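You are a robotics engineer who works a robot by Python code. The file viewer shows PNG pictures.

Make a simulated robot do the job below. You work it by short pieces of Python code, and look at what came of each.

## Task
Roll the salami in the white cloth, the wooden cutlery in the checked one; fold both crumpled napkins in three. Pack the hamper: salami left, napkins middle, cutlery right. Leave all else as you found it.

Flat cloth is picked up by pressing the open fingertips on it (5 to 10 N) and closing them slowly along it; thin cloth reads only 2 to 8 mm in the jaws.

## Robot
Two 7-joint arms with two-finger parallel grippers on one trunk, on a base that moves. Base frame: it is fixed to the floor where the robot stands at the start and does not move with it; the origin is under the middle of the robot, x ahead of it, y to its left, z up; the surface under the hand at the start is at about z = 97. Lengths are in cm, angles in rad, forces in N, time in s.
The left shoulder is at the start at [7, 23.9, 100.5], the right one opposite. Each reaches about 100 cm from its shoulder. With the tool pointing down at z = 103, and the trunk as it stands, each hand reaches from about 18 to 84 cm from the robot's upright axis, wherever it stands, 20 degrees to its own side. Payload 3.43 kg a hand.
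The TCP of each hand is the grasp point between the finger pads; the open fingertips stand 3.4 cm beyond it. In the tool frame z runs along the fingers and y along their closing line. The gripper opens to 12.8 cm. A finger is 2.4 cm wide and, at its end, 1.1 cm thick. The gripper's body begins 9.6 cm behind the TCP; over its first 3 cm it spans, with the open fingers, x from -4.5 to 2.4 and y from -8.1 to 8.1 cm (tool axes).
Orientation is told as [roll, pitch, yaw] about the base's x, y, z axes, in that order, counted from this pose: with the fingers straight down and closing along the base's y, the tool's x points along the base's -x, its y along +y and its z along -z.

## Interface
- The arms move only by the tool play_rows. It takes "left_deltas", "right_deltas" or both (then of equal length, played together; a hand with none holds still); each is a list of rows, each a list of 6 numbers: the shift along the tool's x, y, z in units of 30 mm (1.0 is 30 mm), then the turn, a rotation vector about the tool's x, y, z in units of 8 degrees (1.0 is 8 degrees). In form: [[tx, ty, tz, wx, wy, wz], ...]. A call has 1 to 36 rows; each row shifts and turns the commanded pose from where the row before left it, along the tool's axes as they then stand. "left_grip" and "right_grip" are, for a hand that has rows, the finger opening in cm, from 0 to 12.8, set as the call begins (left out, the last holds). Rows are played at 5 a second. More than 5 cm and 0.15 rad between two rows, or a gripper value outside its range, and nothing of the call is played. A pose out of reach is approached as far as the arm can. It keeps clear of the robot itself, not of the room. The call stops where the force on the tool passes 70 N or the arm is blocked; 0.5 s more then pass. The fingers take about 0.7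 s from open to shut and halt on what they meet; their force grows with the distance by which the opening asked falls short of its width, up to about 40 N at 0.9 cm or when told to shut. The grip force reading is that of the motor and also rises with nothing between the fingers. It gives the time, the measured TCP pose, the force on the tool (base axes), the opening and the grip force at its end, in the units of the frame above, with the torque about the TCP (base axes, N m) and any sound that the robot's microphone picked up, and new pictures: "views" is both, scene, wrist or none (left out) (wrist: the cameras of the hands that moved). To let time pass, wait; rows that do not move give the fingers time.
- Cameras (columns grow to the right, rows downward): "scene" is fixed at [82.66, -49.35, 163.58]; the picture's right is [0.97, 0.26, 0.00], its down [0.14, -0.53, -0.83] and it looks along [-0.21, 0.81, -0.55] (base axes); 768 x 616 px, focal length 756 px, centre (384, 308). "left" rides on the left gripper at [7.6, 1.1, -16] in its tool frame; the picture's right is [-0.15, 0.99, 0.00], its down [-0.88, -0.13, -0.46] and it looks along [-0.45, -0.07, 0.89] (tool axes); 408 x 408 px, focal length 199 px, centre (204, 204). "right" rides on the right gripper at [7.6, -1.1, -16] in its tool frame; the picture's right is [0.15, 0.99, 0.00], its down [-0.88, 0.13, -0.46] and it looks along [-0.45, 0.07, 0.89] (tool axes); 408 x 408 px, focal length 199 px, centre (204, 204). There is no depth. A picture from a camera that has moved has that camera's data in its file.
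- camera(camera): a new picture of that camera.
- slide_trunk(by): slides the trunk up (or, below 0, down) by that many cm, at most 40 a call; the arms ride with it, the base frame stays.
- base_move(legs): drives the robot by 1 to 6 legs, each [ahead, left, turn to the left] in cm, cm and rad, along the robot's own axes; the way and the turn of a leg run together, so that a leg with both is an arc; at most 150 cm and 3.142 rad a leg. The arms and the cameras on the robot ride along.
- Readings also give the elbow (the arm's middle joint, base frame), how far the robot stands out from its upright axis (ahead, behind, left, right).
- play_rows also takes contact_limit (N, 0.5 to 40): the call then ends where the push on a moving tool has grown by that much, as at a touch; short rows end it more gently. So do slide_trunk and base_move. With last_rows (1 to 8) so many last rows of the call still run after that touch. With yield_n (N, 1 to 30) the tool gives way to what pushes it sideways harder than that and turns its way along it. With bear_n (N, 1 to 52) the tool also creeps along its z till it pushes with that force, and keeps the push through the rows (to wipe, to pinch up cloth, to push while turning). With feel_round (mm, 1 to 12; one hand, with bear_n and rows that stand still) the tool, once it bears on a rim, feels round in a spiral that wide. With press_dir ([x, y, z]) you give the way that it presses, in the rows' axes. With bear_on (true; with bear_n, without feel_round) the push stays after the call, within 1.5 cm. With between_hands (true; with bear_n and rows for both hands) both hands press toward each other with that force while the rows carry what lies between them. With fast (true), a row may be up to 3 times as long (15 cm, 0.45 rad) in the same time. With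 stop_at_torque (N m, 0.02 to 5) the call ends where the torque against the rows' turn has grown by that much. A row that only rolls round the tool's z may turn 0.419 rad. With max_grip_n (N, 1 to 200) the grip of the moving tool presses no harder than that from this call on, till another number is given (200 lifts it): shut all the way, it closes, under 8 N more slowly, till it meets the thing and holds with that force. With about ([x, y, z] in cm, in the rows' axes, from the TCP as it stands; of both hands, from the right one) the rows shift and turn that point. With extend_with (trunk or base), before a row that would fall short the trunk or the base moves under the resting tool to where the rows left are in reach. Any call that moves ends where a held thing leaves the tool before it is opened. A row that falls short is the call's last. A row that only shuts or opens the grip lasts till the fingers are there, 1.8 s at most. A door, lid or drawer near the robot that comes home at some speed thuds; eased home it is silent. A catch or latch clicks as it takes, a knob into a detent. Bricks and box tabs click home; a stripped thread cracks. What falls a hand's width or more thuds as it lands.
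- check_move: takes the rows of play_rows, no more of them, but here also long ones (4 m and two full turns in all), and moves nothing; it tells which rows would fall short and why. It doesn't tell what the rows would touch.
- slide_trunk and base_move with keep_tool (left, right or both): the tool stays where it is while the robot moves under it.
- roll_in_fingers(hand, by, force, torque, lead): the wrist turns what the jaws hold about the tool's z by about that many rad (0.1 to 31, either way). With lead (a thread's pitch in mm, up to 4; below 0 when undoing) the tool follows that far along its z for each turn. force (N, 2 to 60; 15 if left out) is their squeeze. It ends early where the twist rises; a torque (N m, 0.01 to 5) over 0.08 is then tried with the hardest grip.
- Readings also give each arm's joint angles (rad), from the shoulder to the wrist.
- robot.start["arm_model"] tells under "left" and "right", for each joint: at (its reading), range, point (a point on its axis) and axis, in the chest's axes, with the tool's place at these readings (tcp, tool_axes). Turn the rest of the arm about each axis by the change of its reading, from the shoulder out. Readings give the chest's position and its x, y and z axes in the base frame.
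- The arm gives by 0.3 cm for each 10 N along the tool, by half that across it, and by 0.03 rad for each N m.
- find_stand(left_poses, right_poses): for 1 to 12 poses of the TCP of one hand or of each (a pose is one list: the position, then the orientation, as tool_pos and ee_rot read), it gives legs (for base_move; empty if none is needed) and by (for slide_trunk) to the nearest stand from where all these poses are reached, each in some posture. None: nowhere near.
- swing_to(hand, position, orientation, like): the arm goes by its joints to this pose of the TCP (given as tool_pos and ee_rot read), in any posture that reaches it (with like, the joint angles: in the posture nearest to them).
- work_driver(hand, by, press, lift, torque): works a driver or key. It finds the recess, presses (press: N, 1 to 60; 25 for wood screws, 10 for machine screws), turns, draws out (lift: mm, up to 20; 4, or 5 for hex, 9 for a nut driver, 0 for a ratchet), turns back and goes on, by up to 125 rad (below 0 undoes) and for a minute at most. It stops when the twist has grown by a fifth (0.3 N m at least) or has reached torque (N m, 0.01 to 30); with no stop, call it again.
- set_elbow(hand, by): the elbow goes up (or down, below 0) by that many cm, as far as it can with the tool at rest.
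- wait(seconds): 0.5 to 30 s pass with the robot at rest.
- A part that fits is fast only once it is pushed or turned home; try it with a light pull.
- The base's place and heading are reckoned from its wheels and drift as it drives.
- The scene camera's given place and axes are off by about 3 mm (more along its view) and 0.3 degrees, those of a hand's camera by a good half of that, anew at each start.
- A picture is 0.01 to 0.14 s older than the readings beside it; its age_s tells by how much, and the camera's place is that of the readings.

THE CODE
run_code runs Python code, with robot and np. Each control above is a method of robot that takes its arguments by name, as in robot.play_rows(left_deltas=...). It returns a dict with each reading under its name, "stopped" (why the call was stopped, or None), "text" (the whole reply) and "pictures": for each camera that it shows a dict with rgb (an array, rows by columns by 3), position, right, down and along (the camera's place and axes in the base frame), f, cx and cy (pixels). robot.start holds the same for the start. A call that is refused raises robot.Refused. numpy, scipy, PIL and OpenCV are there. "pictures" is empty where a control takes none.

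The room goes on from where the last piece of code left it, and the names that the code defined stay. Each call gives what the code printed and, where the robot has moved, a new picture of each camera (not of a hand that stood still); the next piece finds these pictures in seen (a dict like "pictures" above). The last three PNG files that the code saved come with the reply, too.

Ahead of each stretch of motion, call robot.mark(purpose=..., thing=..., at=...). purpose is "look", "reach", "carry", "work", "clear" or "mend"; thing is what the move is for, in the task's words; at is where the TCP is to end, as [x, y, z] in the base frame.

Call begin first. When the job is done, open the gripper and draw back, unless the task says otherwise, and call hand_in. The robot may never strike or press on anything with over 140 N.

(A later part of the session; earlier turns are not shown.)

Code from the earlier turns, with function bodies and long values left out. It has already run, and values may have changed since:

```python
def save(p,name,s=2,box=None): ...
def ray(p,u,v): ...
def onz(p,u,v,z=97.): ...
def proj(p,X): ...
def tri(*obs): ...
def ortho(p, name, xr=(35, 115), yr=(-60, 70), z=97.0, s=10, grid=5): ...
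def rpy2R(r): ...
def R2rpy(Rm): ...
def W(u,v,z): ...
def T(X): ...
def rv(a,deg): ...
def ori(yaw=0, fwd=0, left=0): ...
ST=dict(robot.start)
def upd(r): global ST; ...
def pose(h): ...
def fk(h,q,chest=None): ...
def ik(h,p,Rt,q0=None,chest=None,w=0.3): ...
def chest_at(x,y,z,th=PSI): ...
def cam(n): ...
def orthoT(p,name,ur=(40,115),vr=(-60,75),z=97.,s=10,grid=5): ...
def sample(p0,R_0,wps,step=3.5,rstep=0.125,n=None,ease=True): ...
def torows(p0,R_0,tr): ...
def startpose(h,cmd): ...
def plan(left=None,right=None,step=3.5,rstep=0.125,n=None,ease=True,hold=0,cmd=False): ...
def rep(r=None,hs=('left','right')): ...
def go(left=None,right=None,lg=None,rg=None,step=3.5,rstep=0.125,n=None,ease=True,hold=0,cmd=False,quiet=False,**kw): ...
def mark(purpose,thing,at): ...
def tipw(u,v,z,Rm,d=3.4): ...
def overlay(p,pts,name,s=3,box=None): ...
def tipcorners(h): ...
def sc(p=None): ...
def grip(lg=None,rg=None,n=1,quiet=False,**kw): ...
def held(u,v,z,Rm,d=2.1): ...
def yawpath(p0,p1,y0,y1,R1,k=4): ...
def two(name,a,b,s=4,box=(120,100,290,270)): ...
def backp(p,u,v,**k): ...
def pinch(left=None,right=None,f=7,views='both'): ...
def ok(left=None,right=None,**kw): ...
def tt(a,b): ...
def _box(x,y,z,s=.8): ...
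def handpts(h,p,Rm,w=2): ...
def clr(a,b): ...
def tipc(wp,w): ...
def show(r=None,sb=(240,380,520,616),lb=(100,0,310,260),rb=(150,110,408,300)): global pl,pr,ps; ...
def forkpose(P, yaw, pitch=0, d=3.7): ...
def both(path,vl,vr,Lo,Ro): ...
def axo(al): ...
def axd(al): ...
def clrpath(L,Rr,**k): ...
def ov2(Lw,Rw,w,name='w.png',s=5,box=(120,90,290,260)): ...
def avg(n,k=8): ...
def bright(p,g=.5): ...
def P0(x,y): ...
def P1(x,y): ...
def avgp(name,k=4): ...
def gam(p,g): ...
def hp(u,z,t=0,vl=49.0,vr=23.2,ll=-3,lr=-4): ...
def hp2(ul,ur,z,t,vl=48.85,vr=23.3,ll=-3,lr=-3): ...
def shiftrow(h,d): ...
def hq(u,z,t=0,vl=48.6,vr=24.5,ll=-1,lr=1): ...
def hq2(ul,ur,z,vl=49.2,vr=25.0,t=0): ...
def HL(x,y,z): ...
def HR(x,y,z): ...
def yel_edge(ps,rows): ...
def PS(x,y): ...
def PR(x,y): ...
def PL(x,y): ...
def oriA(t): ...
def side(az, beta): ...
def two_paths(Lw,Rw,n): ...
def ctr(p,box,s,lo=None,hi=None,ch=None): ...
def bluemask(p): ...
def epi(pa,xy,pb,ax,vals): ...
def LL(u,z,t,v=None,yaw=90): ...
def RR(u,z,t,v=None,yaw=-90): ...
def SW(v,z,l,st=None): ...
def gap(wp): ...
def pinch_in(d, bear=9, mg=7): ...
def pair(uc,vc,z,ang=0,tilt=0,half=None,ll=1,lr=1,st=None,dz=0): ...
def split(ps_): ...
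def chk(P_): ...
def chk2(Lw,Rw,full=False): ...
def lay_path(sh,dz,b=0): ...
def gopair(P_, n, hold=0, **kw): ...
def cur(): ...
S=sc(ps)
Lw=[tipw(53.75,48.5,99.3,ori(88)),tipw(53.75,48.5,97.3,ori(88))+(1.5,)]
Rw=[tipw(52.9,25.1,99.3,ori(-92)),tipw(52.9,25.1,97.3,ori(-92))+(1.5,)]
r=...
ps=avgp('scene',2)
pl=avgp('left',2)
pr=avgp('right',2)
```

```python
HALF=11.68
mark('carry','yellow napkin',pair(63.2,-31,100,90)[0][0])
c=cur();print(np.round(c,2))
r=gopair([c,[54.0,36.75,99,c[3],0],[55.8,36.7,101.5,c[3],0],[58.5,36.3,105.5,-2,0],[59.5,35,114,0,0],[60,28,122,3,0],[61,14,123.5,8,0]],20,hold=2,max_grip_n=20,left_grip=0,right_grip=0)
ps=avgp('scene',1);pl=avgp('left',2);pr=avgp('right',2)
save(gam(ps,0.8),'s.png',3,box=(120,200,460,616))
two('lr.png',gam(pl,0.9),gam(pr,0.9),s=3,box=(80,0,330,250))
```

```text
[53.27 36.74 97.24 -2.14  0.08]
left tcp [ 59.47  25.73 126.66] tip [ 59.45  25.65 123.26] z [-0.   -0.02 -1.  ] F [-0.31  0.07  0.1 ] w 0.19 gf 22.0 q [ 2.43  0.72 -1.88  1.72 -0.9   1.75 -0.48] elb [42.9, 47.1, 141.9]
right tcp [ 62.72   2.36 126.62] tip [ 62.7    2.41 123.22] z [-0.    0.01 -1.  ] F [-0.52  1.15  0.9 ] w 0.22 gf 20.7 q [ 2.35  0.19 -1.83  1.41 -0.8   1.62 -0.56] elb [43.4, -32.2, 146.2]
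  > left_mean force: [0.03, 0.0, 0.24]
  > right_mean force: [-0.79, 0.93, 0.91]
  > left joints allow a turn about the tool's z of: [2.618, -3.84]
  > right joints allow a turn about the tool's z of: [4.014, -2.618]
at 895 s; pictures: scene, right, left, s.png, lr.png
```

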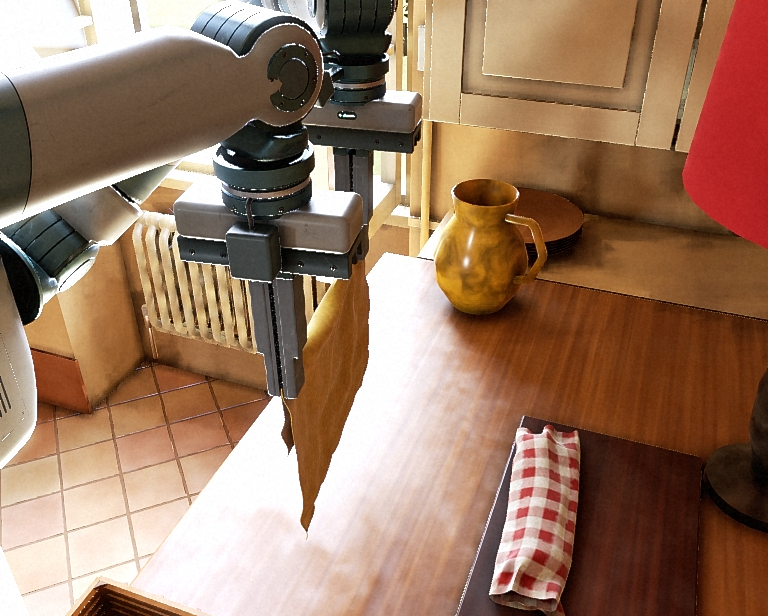

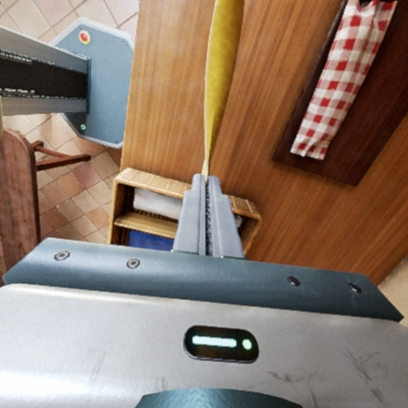

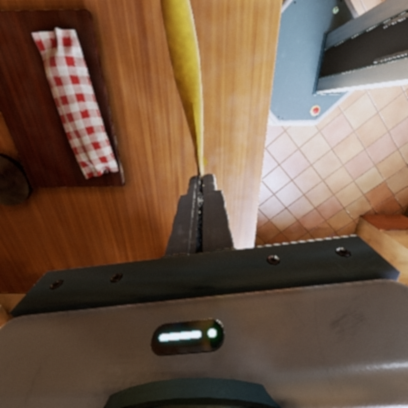

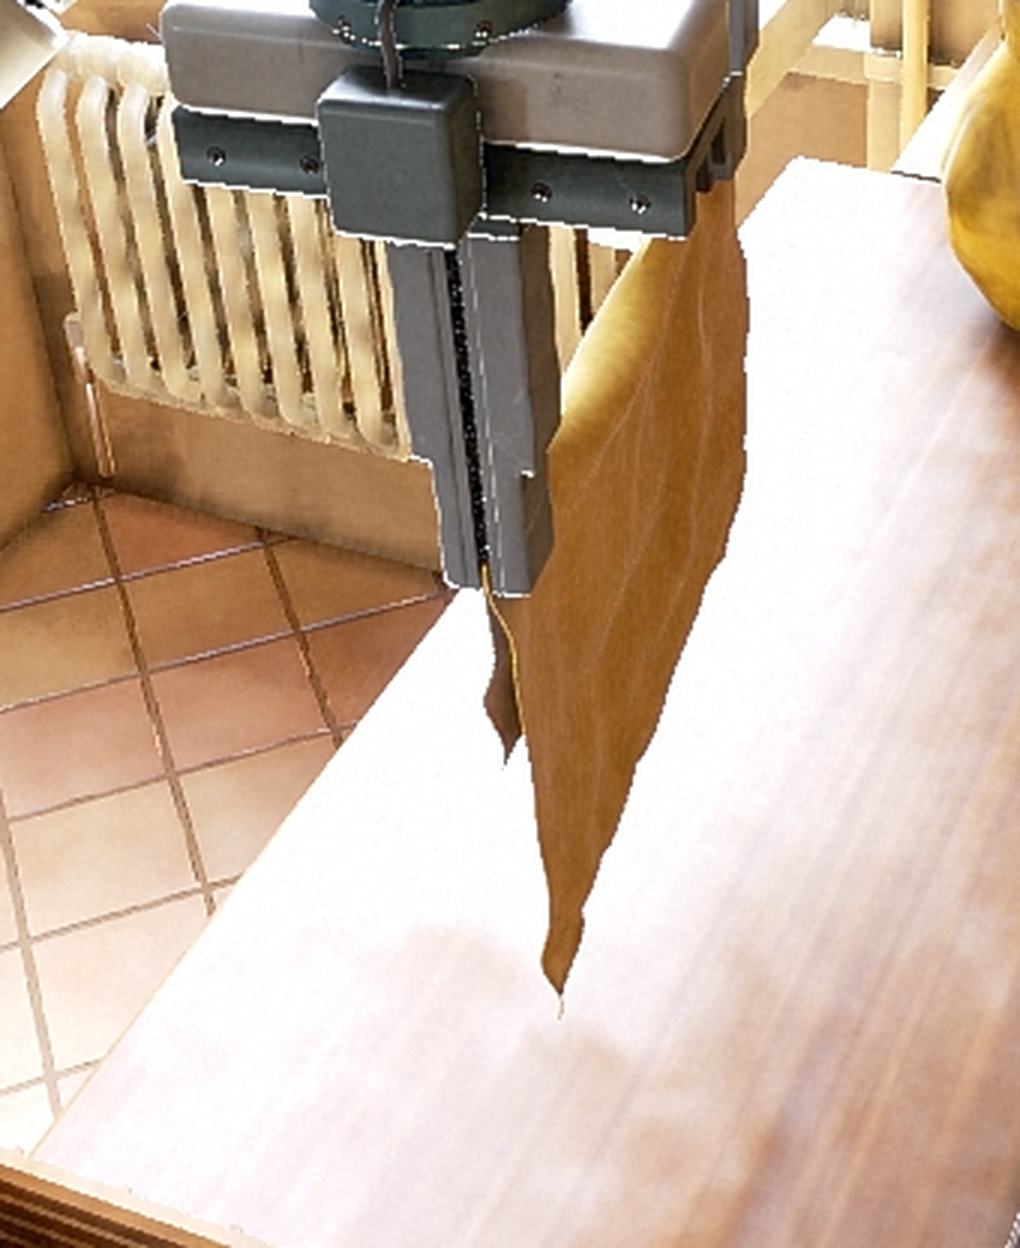

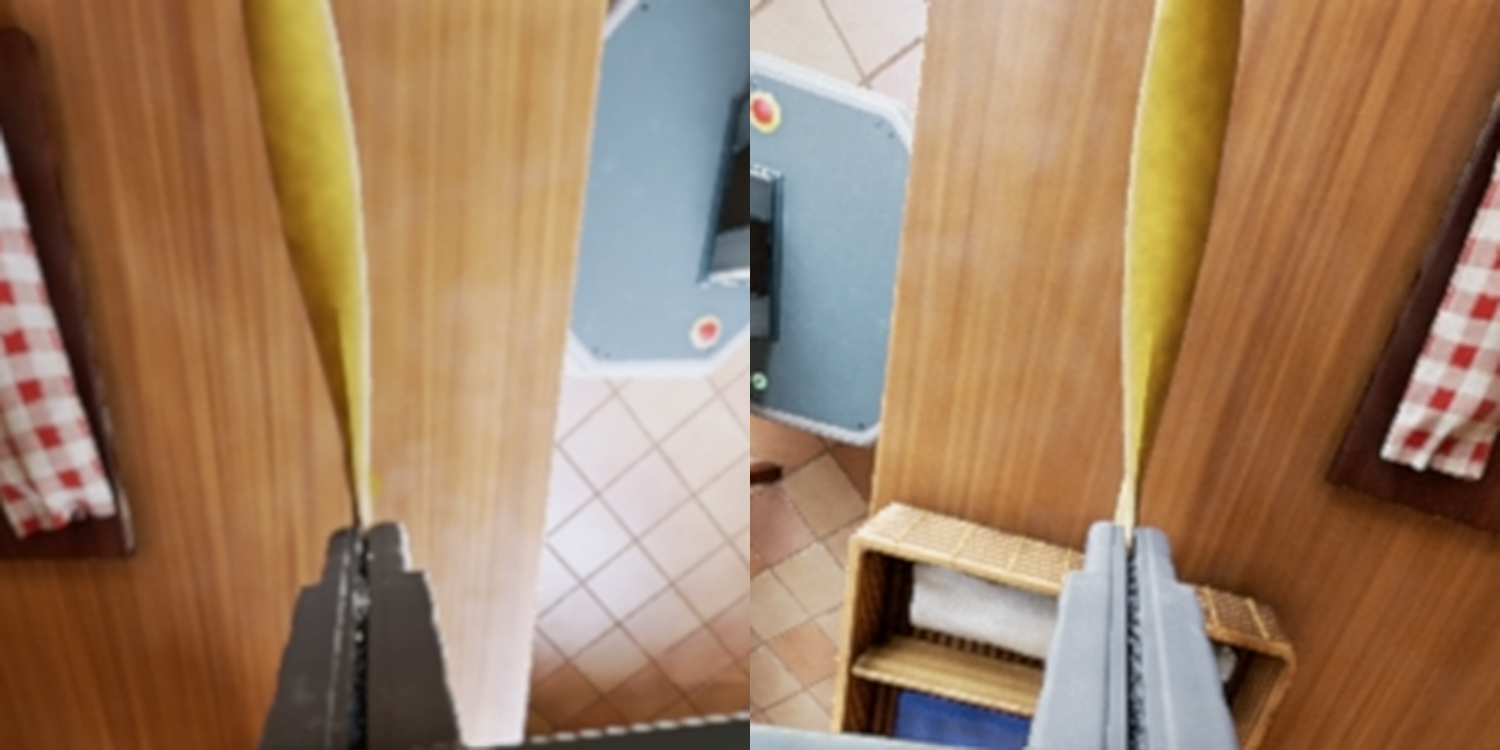

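```python
ps=avgp('scene',3);S=sc(ps);save(gam(ps,0.8),'s.png',3,box=(120,200,460,616))
print('corner',[backp(S,306.7,539,v_=vv).round(1) for vv in (0.5,1.2,2)],'flap',[backp(S,288.3,455,v_=vv).round(1) for vv in (0.5,1.2)],'left corner',[backp(S,368,358,v_=vv).round(1) for vv in (27.5,28.3)])
r=upd(robot.base_move(legs=[[0,-12.5,0]]));print(r['robot x, y, heading'],T(r['chest position']),r['stopped'])
r=gopair([cur(),[62,-13,124.5,30,0],[63.2,-27,124.5,68,0],[63.9,-33.7,123.5,90,-2]],21,hold=3)
pl=avgp('left',3);pr=avgp('right',3)
two('lr.png',gam(pl,0.8),gam(pr,0.8),s=3,box=(60,0,340,270))
orthoT(gam(pr,0.8),'or.png',(57,81),(-40,-16),103.85,36,2)
```

```text
corner [array([ 64.7,   0.5, 107.2]), array([ 64.3,   1.2, 106.3]), array([ 63.9,   2. , 105.2])] flap [array([ 63.6,   0.5, 117.5]), array([ 63.2,   1.2, 116.8])] left corner [array([ 60.1,  27.5, 107.8]), array([ 59.8,  28.3, 107.2])]
[7.13, -12.34, -0.092] [  8.85 -11.44 116.73] None
left tcp [ 52.14 -33.62 126.86] tip [ 52.19 -33.74 123.46] z [ 0.02 -0.04 -1.  ] F [0.69 0.17 0.8 ] w 0.2 gf 21.6 q [ 2.54 -0.25 -1.87  1.21 -0.51  1.47  1.25] elb [39.0, -4.8, 149.8]
right tcp [ 75.63 -33.63 126.86] tip [ 75.57 -33.75 123.46] z [-0.02 -0.03 -1.  ] F [-0.92  0.11  0.7 ] w 0.2 gf 20.4 q [ 2.2   0.43 -1.83  1.1  -1.09  1.88 -2.47] elb [43.4, -54.8, 140.0]
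  > left_mean force: [0.49, -0.11, 0.69]
  > right_mean force: [-0.49, 0.65, 0.45]
  > left joints allow a turn about the tool's z of: [4.538, -0.349]
  > right joints allow a turn about the tool's z of: [5.76, -0.524]
at 904 s; pictures: scene, right, left, s.png, lr.png, or.png
```

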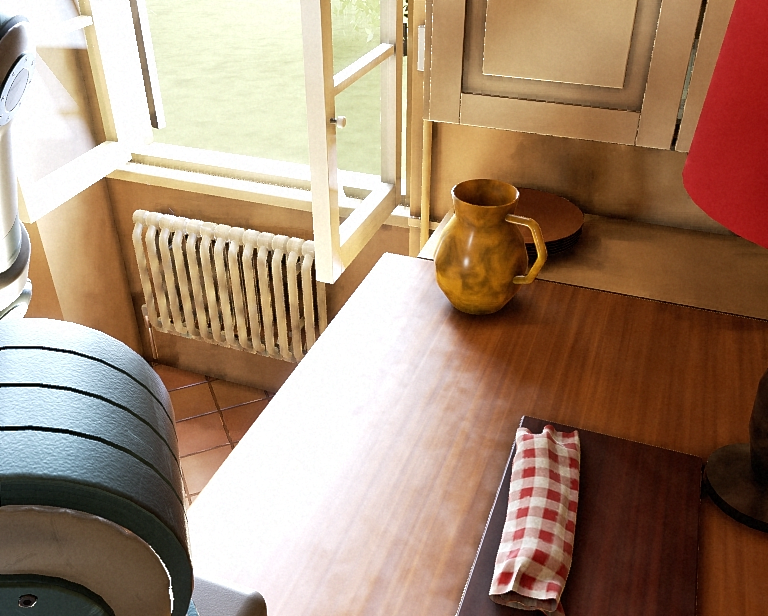

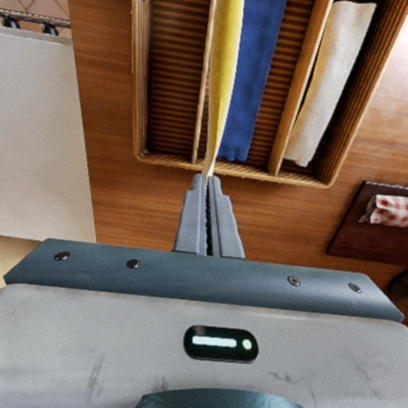

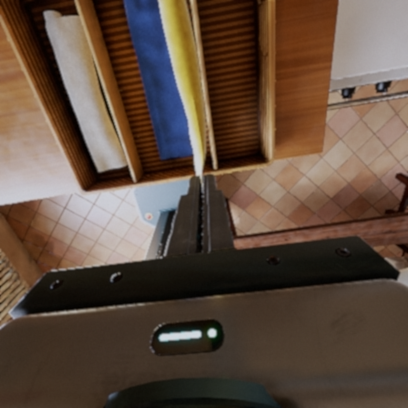

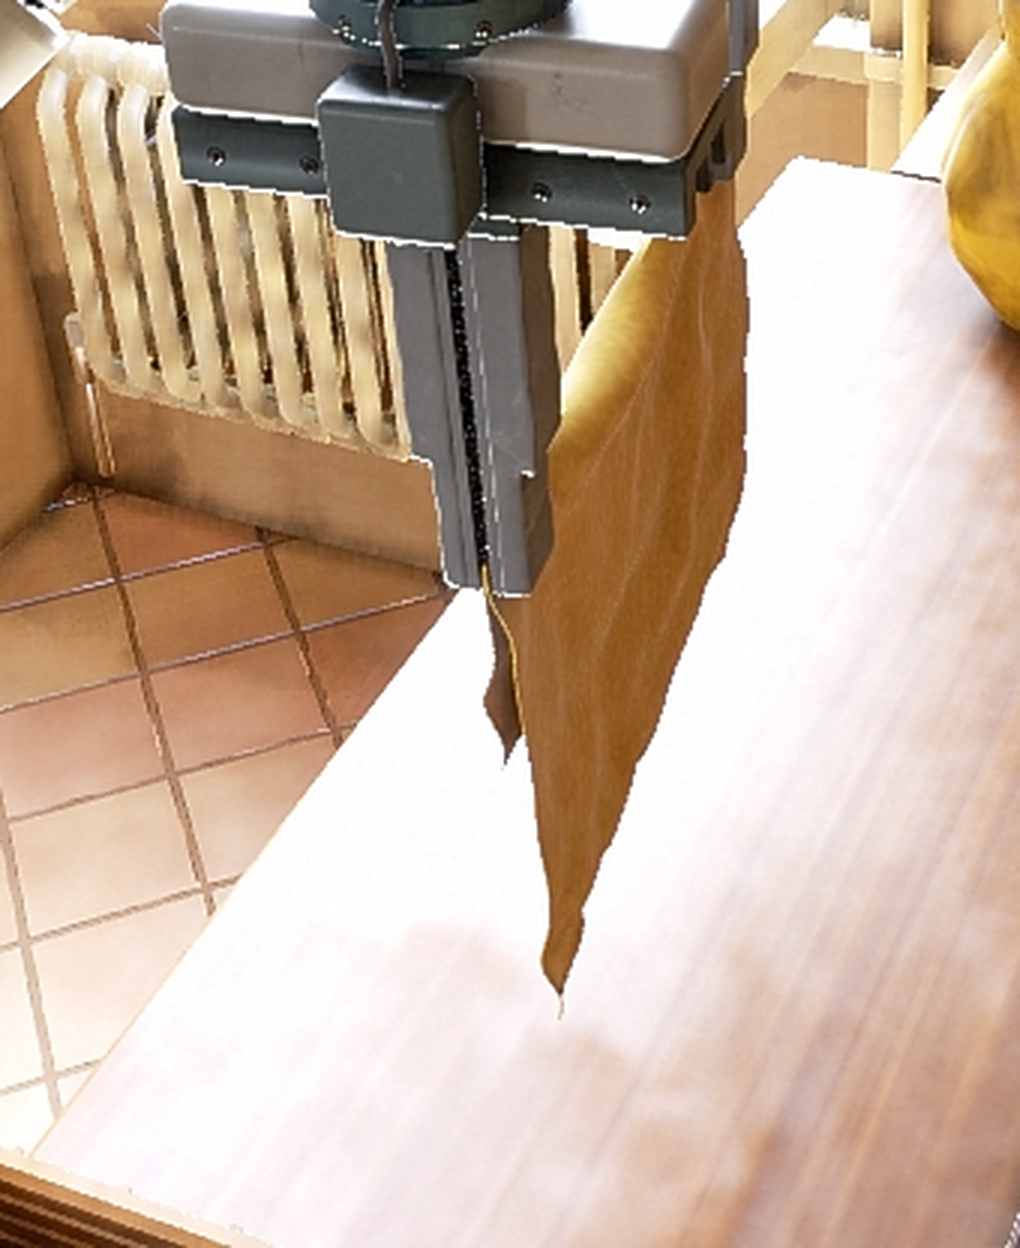

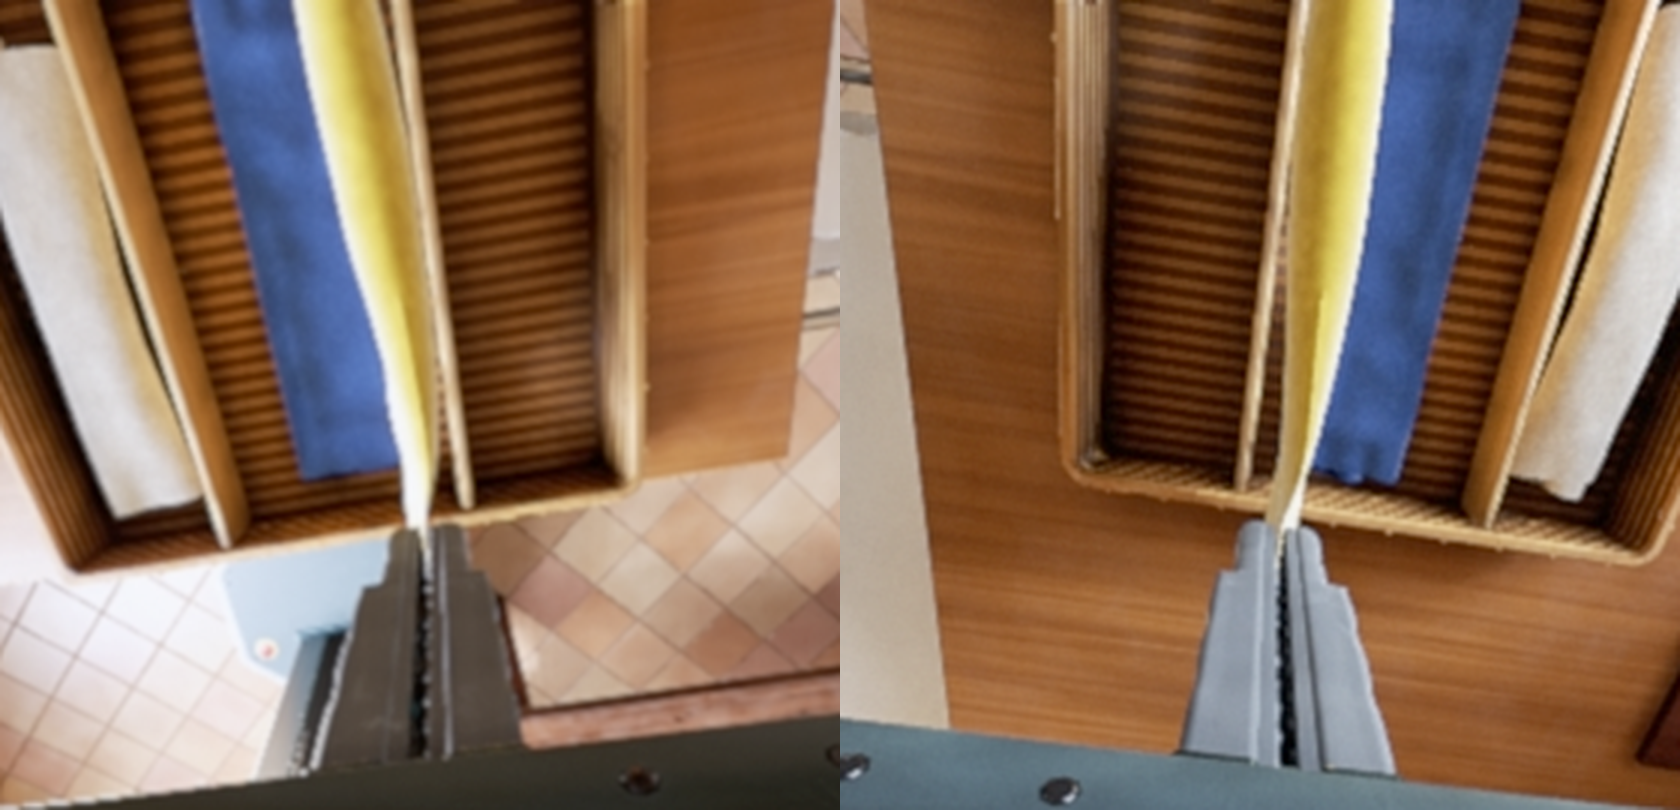

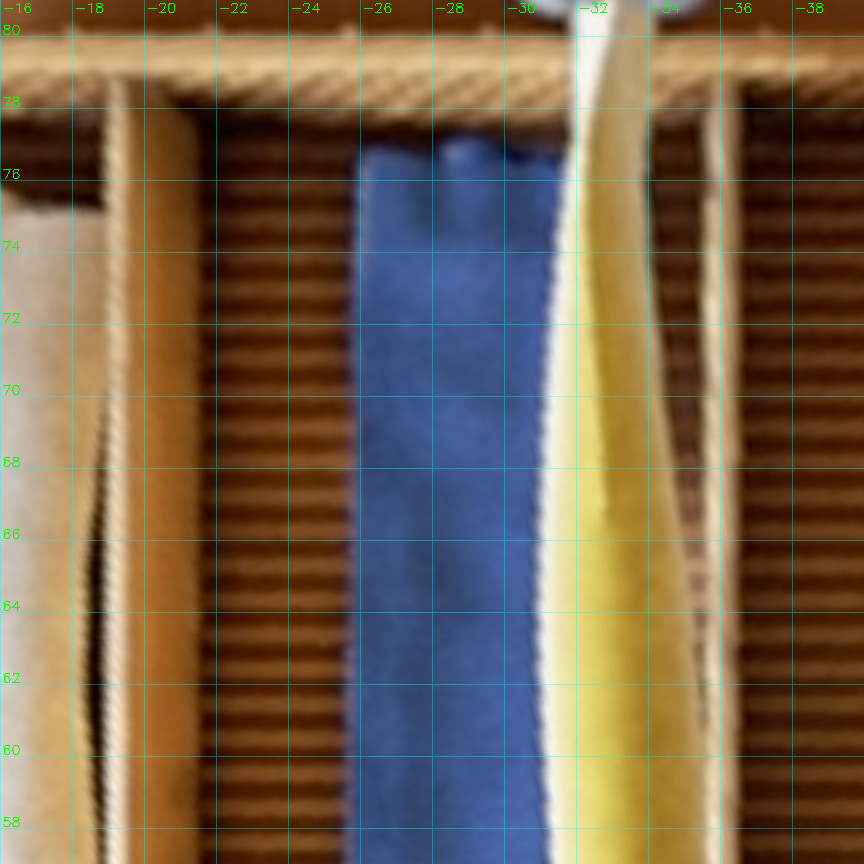

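```python
r=gopair([cur(),[63.9,-33.8,116.5,90,-2],[63.9,-32.1,114.3,90,0],[63.9,-28.1,111.3,90,1],[63.9,-24.7,108.5,90,2],[63.9,-23.0,106.5,90,2]],15,hold=1)
pl=avgp('left',3);pr=avgp('right',3)
orthoT(gam(pl,0.7),'ol.png',(45,69),(-40,-16),99,36,2)
orthoT(gam(pr,0.7),'or.png',(57,81),(-40,-16),99,36,2)
two('lr.png',gam(pl,0.7),gam(pr,0.7),s=3,box=(60,0,340,270))
```

```text
left tcp [ 52.05 -23.06 109.87] tip [ 52.11 -22.92 106.47] z [ 0.02  0.04 -1.  ] F [-0.11  0.09 -0.1 ] w 0.2 gf 22.5 q [ 2.46 -0.1  -2.05  1.78 -0.69  1.07  1.39] elb [43.6, 1.1, 148.6]
right tcp [ 75.57 -23.12 109.93] tip [ 75.51 -22.99 106.53] z [-0.02  0.04 -1.  ] F [-0.49 -0.15  1.5 ] w 0.2 gf 20.5 q [ 2.    0.41 -1.83  1.39 -1.14  1.54 -2.21] elb [47.8, -54.3, 132.8]
  > left joints allow a turn about the tool's z of: [4.887, -1.396]
  > right joints allow a turn about the tool's z of: [5.585, -0.873]
at 907 s; pictures: scene, right, left, ol.png, or.png, lr.png
```

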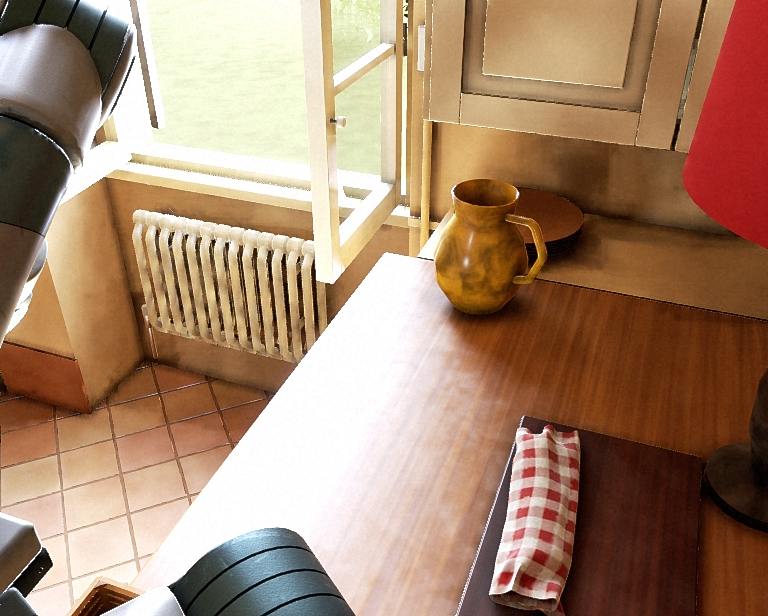

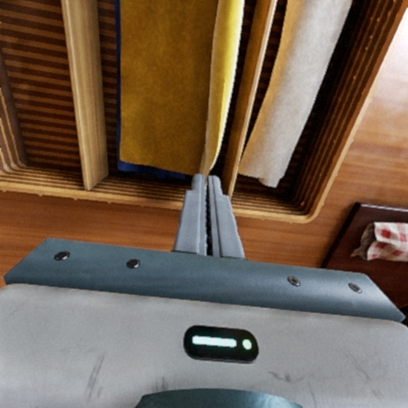

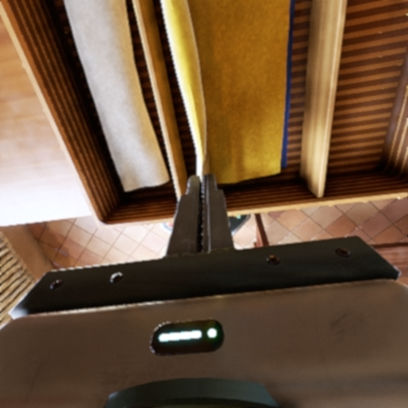

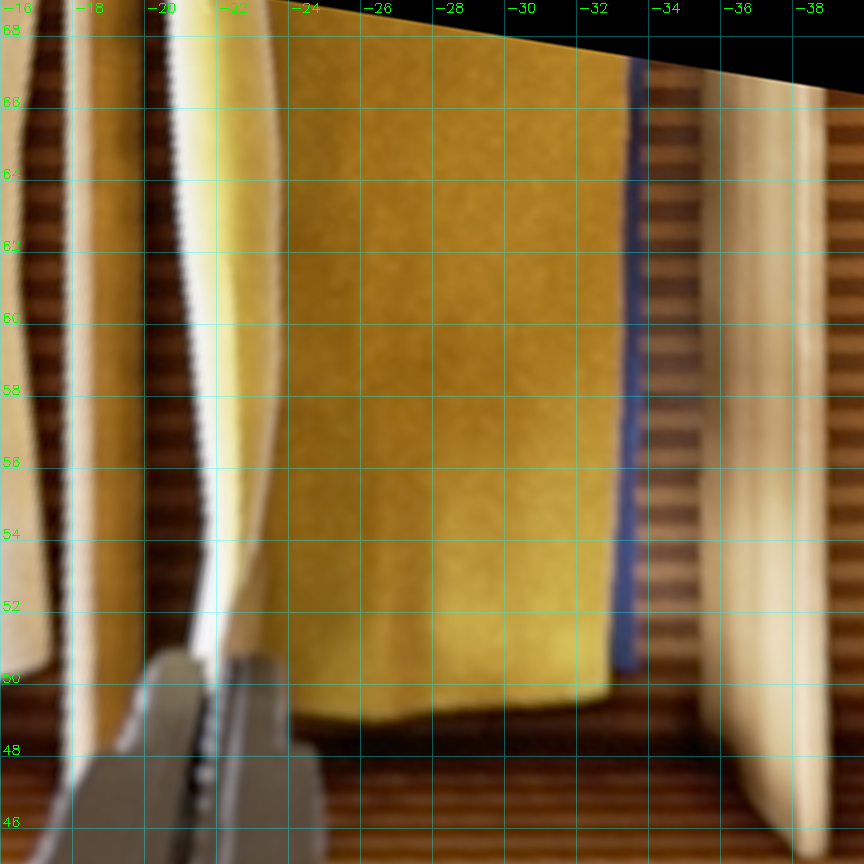

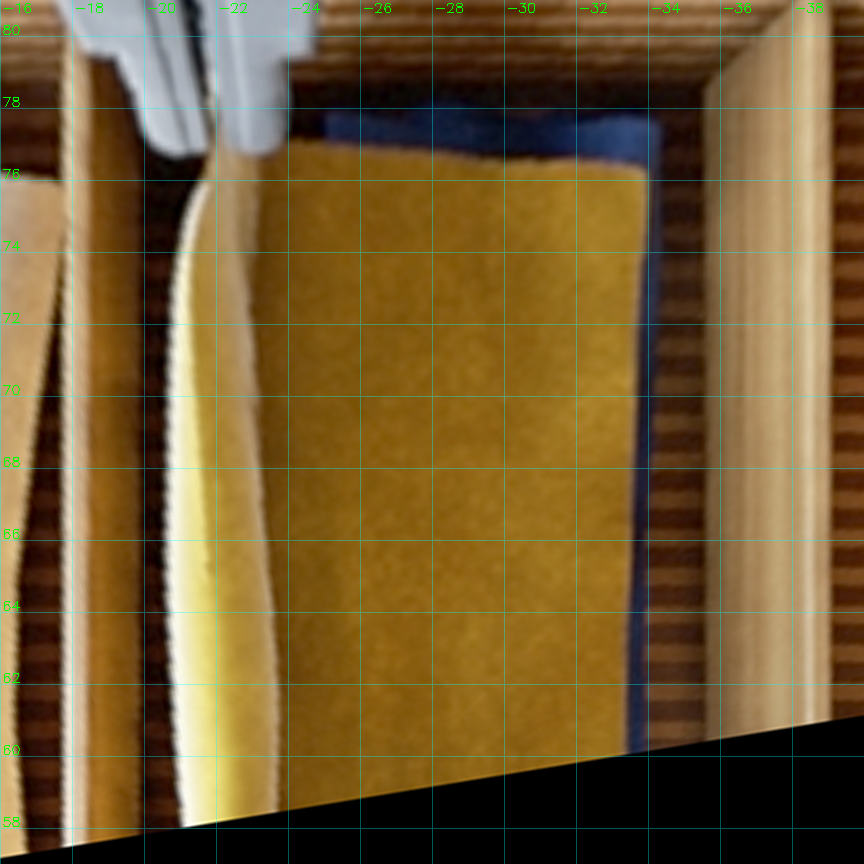

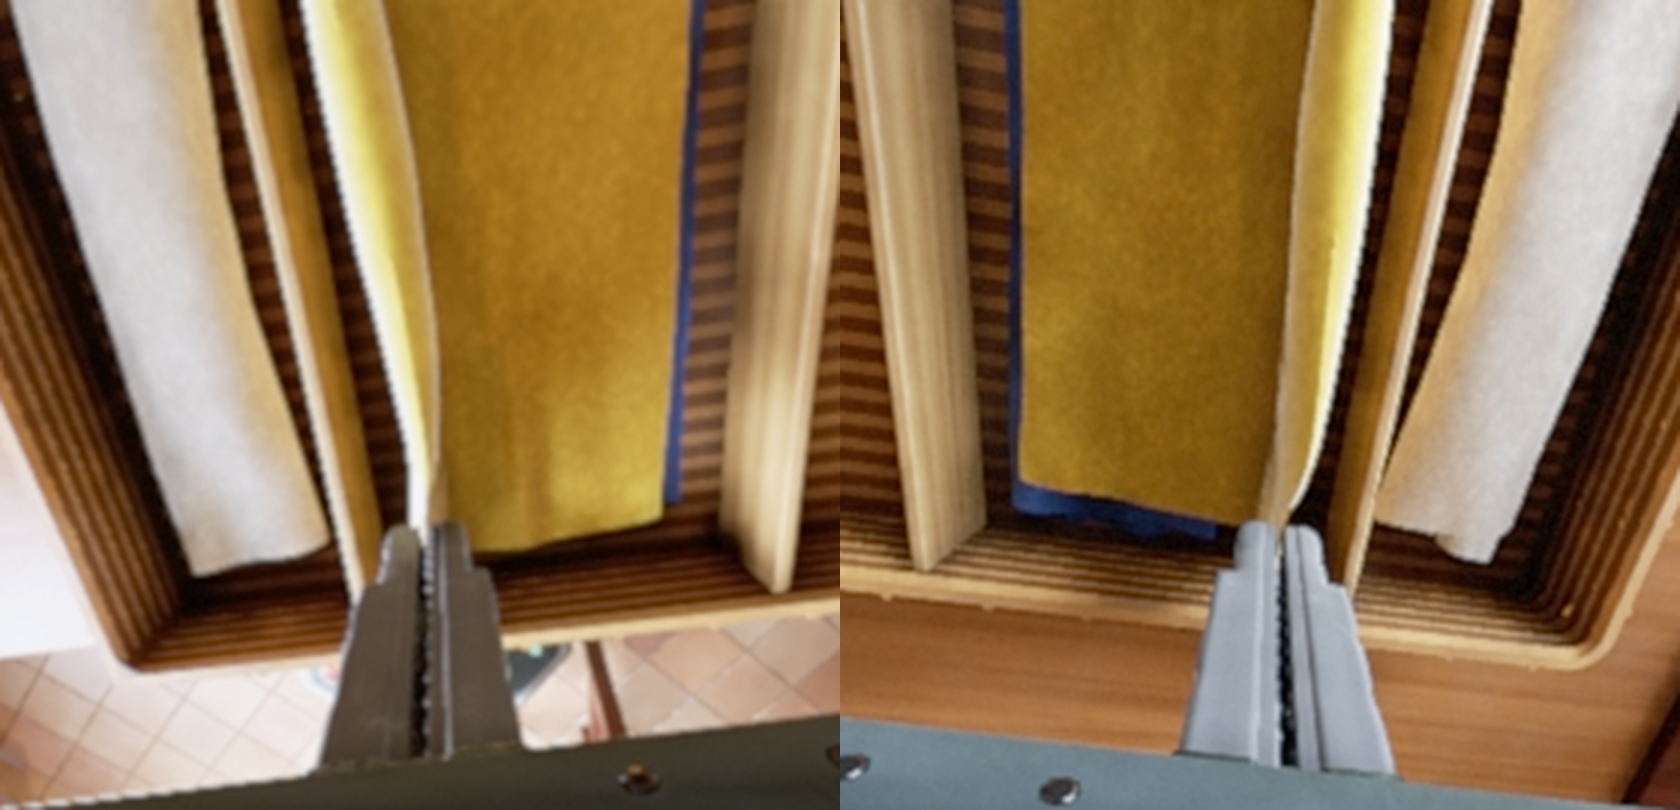

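```python
mark('carry','yellow napkin',pair(63.8,-31.7,99.9,88,6)[0][0])
r=gopair([cur(),[63.9,-24.3,104.9,89.7,5],[63.85,-27.5,103.9,89,8],[63.8,-30.1,101.9,88.4,9],[63.8,-31.7,99.9,88.2,6]],10,hold=1)
pl=avgp('left',3);pr=avgp('right',3)
orthoT(gam(pl,0.7),'ol.png',(45,69),(-40,-16),99.5,36,2)
orthoT(gam(pr,0.7),'or.png',(57,81),(-40,-16),99.5,36,2)
```

```text
left tcp [ 52.08 -31.79 103.36] tip [ 52.17 -31.44  99.98] z [ 0.03  0.1  -0.99] F [-0.29 -0.13  0.5 ] w 0.2 gf 21.8 q [ 2.24 -0.3  -1.95  1.55 -0.87  1.2   1.53] elb [47.0, -7.8, 140.4]
right tcp [ 75.48 -32.48 103.36] tip [ 75.43 -32.12  99.98] z [-0.01  0.11 -0.99] F [-0.92  1.11  1.  ] w 0.2 gf 21.0 q [ 1.93  0.62 -1.87  1.5  -1.2   1.43 -2.29] elb [44.5, -62.4, 128.5]
  > left joints allow a turn about the tool's z of: [4.712, -0.175]
  > right joints allow a turn about the tool's z of: [5.585, -0.698]
at 910 s; pictures: scene, right, left, ol.png, or.png
```

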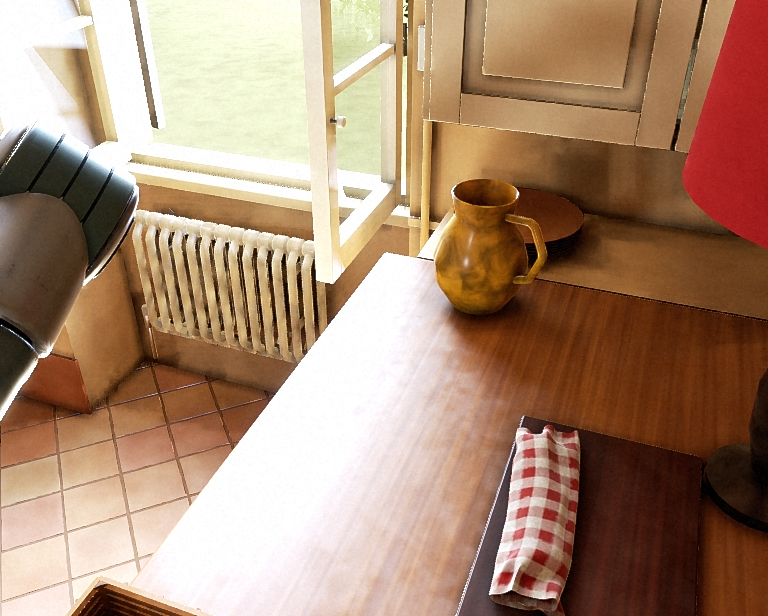

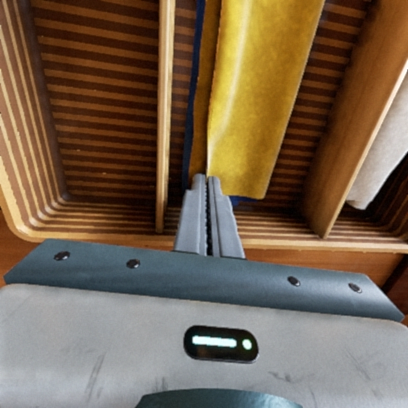

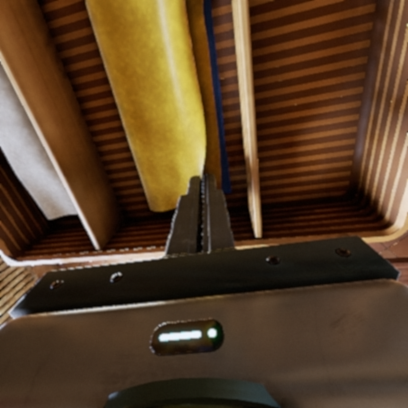

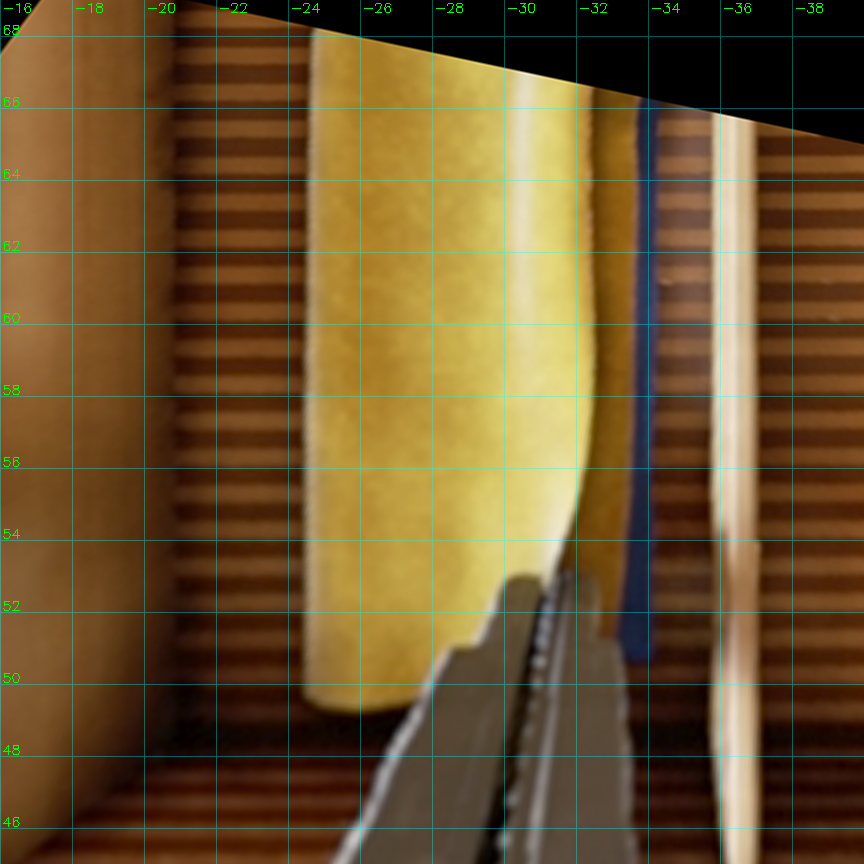

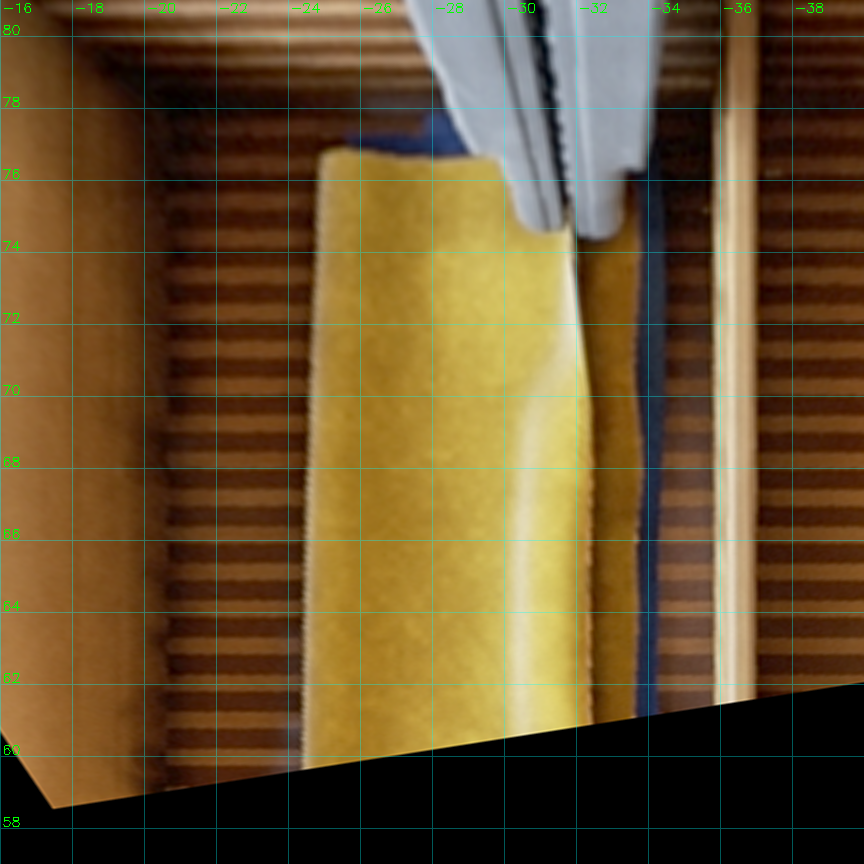

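```python
print(cur(), HALF)
```

```text
[np.float64(63.80127344100181), np.float64(-31.777106401964307), np.float64(99.979416731738), np.float64(88.31528418585282), np.float64(6.0155700591830525)] 11.68
at 910 s; pictures: none, as the robot has not moved
```

```python
pl,pr=avgp('left'),avgp('right')
two('a.png',pl,pr,2,(0,0,408,408))
two('b.png',pl,pr,5,(130,110,280,260))
save(cam('scene'),'s.png',1.5)
rep()
```

```text
left tcp [ 52.08 -31.79 103.36] tip [ 52.17 -31.44  99.98] z [ 0.03  0.1  -0.99] F [-0.29 -0.13  0.5 ] w 0.2 gf 21.8 q [ 2.24 -0.3  -1.95  1.55 -0.87  1.2   1.53] elb [47.0, -7.8, 140.4]
right tcp [ 75.48 -32.48 103.36] tip [ 75.43 -32.12  99.98] z [-0.01  0.11 -0.99] F [-0.92  1.11  1.  ] w 0.2 gf 21.0 q [ 1.93  0.62 -1.87  1.5  -1.2   1.43 -2.29] elb [44.5, -62.4, 128.5]
at 910 s; pictures: a.png, b.png, s.png
```

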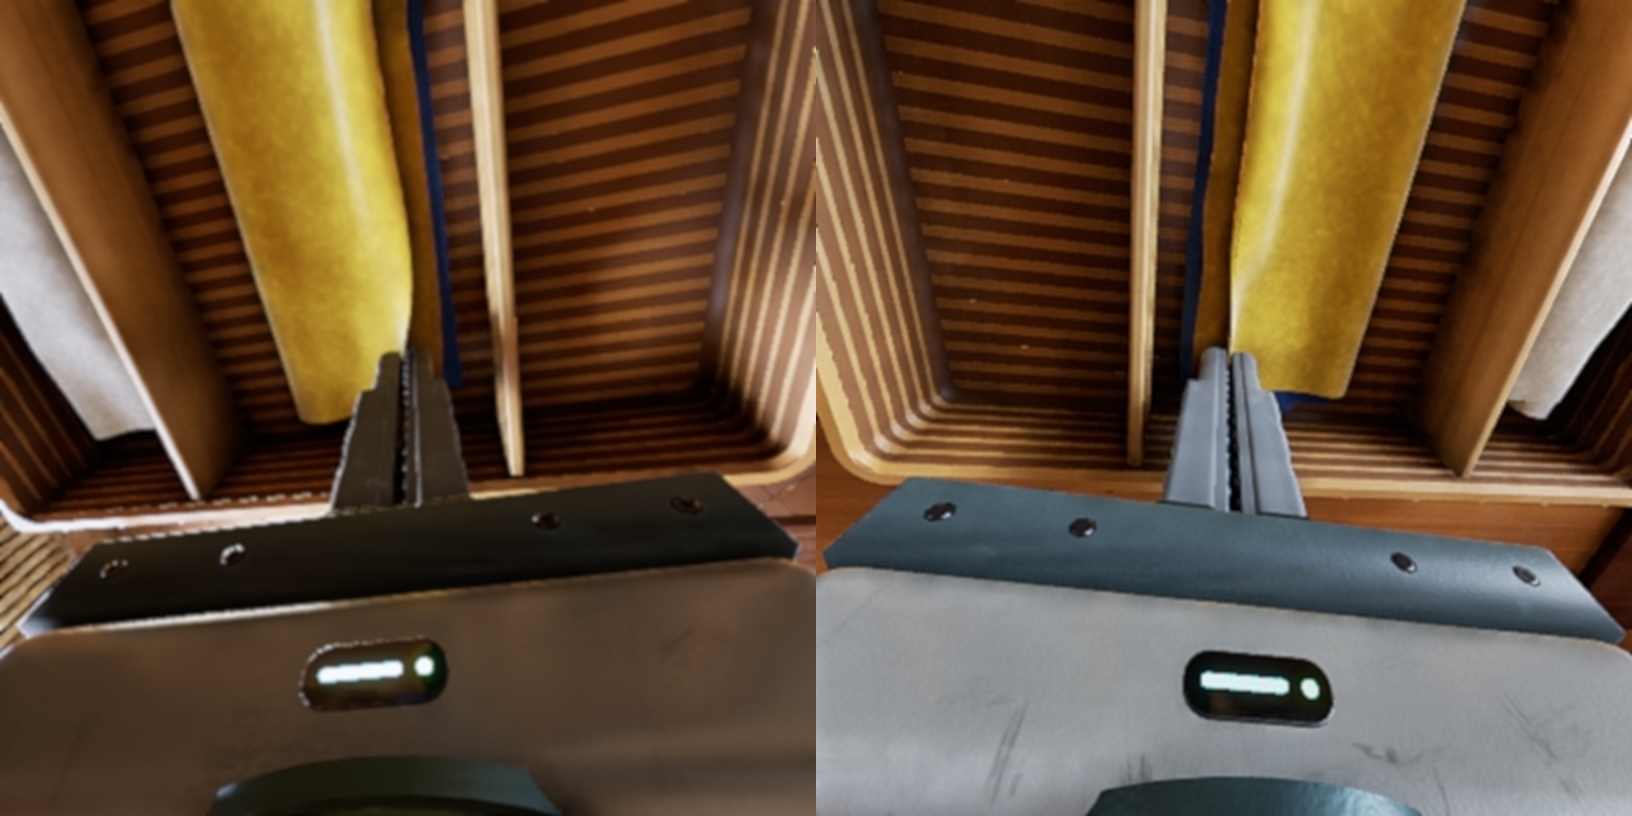

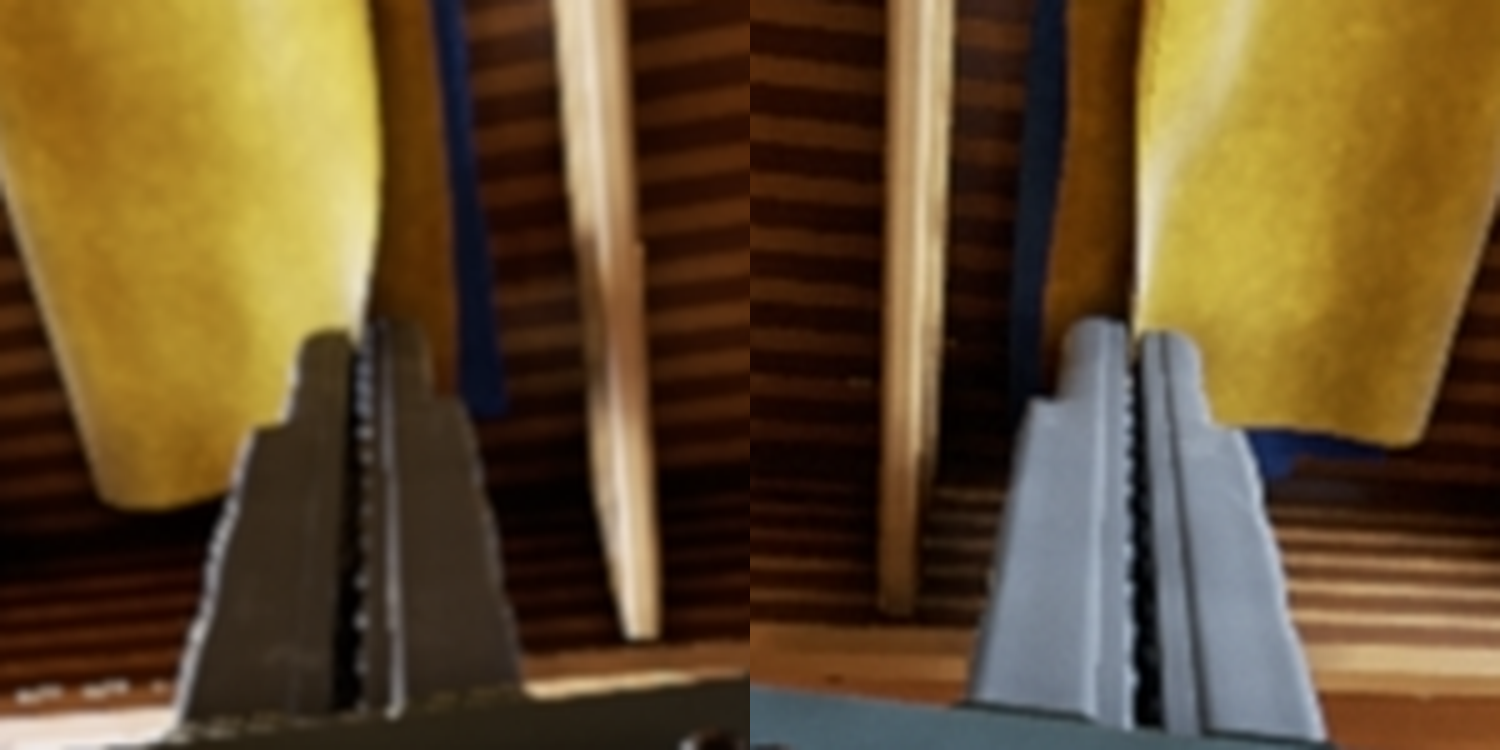

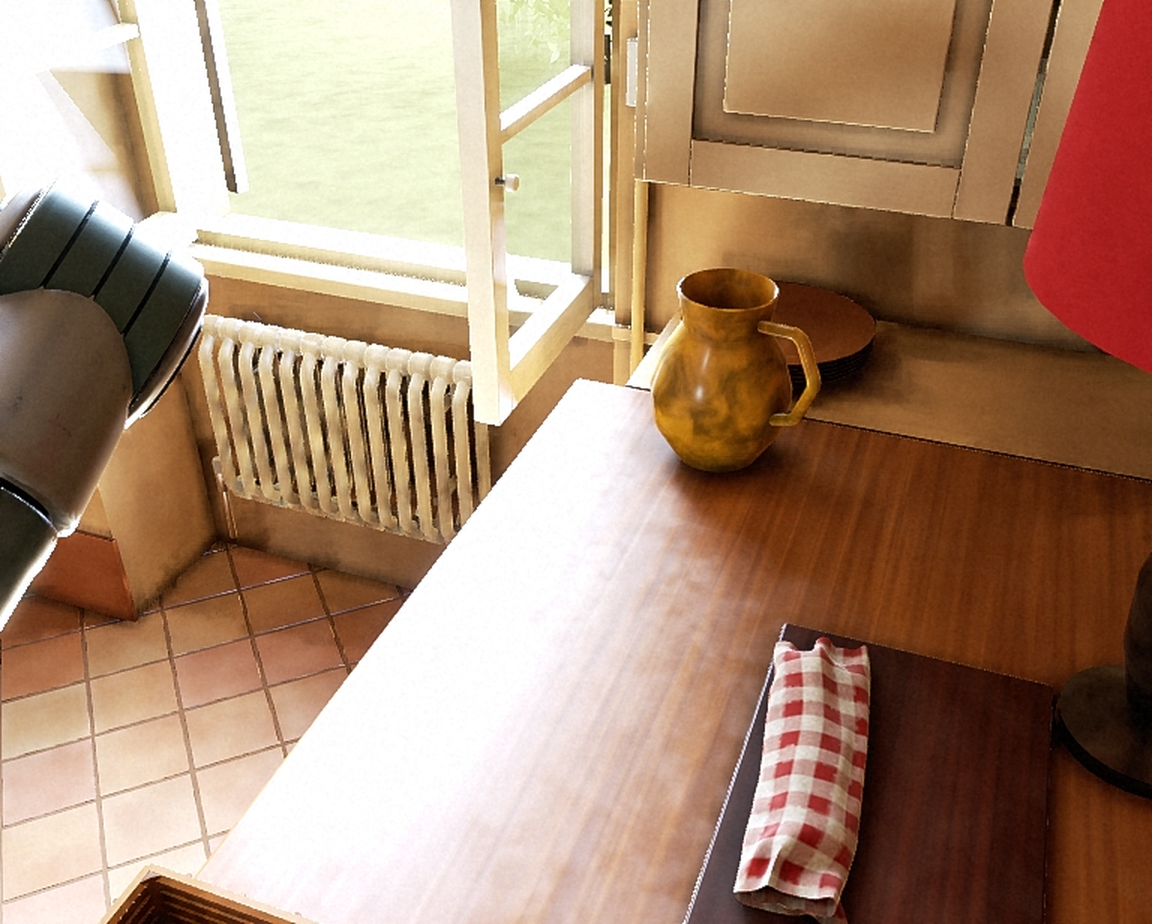

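```python
mark('clear','yellow napkin',pair(63.8,-31.6,103,88.4,0)[0][0])
r=gopair([cur(),[63.8,-31.75,100.3,88.4,2],[63.8,-31.6,103.0,88.4,0]],n=7,hold=1,left_grip=2.4,right_grip=2.4,contact_limit=8)
pl,pr=avgp('left'),avgp('right')
two('a.png',pl,pr,2,(0,0,408,408))
two('b.png',pl,pr,5,(130,110,280,260))
```

```text
left tcp [ 52.11 -31.27 106.37] tip [ 52.17 -31.27 102.97] z [ 0.02  0.   -1.  ] F [-0.56  0.55  0.4 ] w 2.4 gf 0.1 q [ 2.26 -0.21 -1.9   1.61 -0.87  1.15  1.53] elb [47.7, -4.3, 142.0]
right tcp [ 75.51 -31.88 106.41] tip [ 75.45 -31.87 103.01] z [-0.02  0.   -1.  ] F [-0.54  0.35  0.2 ] w 2.4 gf 0.2 q [ 1.98  0.56 -1.88  1.47 -1.21  1.53 -2.25] elb [45.3, -60.0, 130.9]
  > left joints allow a turn about the tool's z of: [4.712, -0.873]
  > right joints allow a turn about the tool's z of: [5.411, -0.698]
at 912 s; pictures: scene, right, left, a.png, b.png
```

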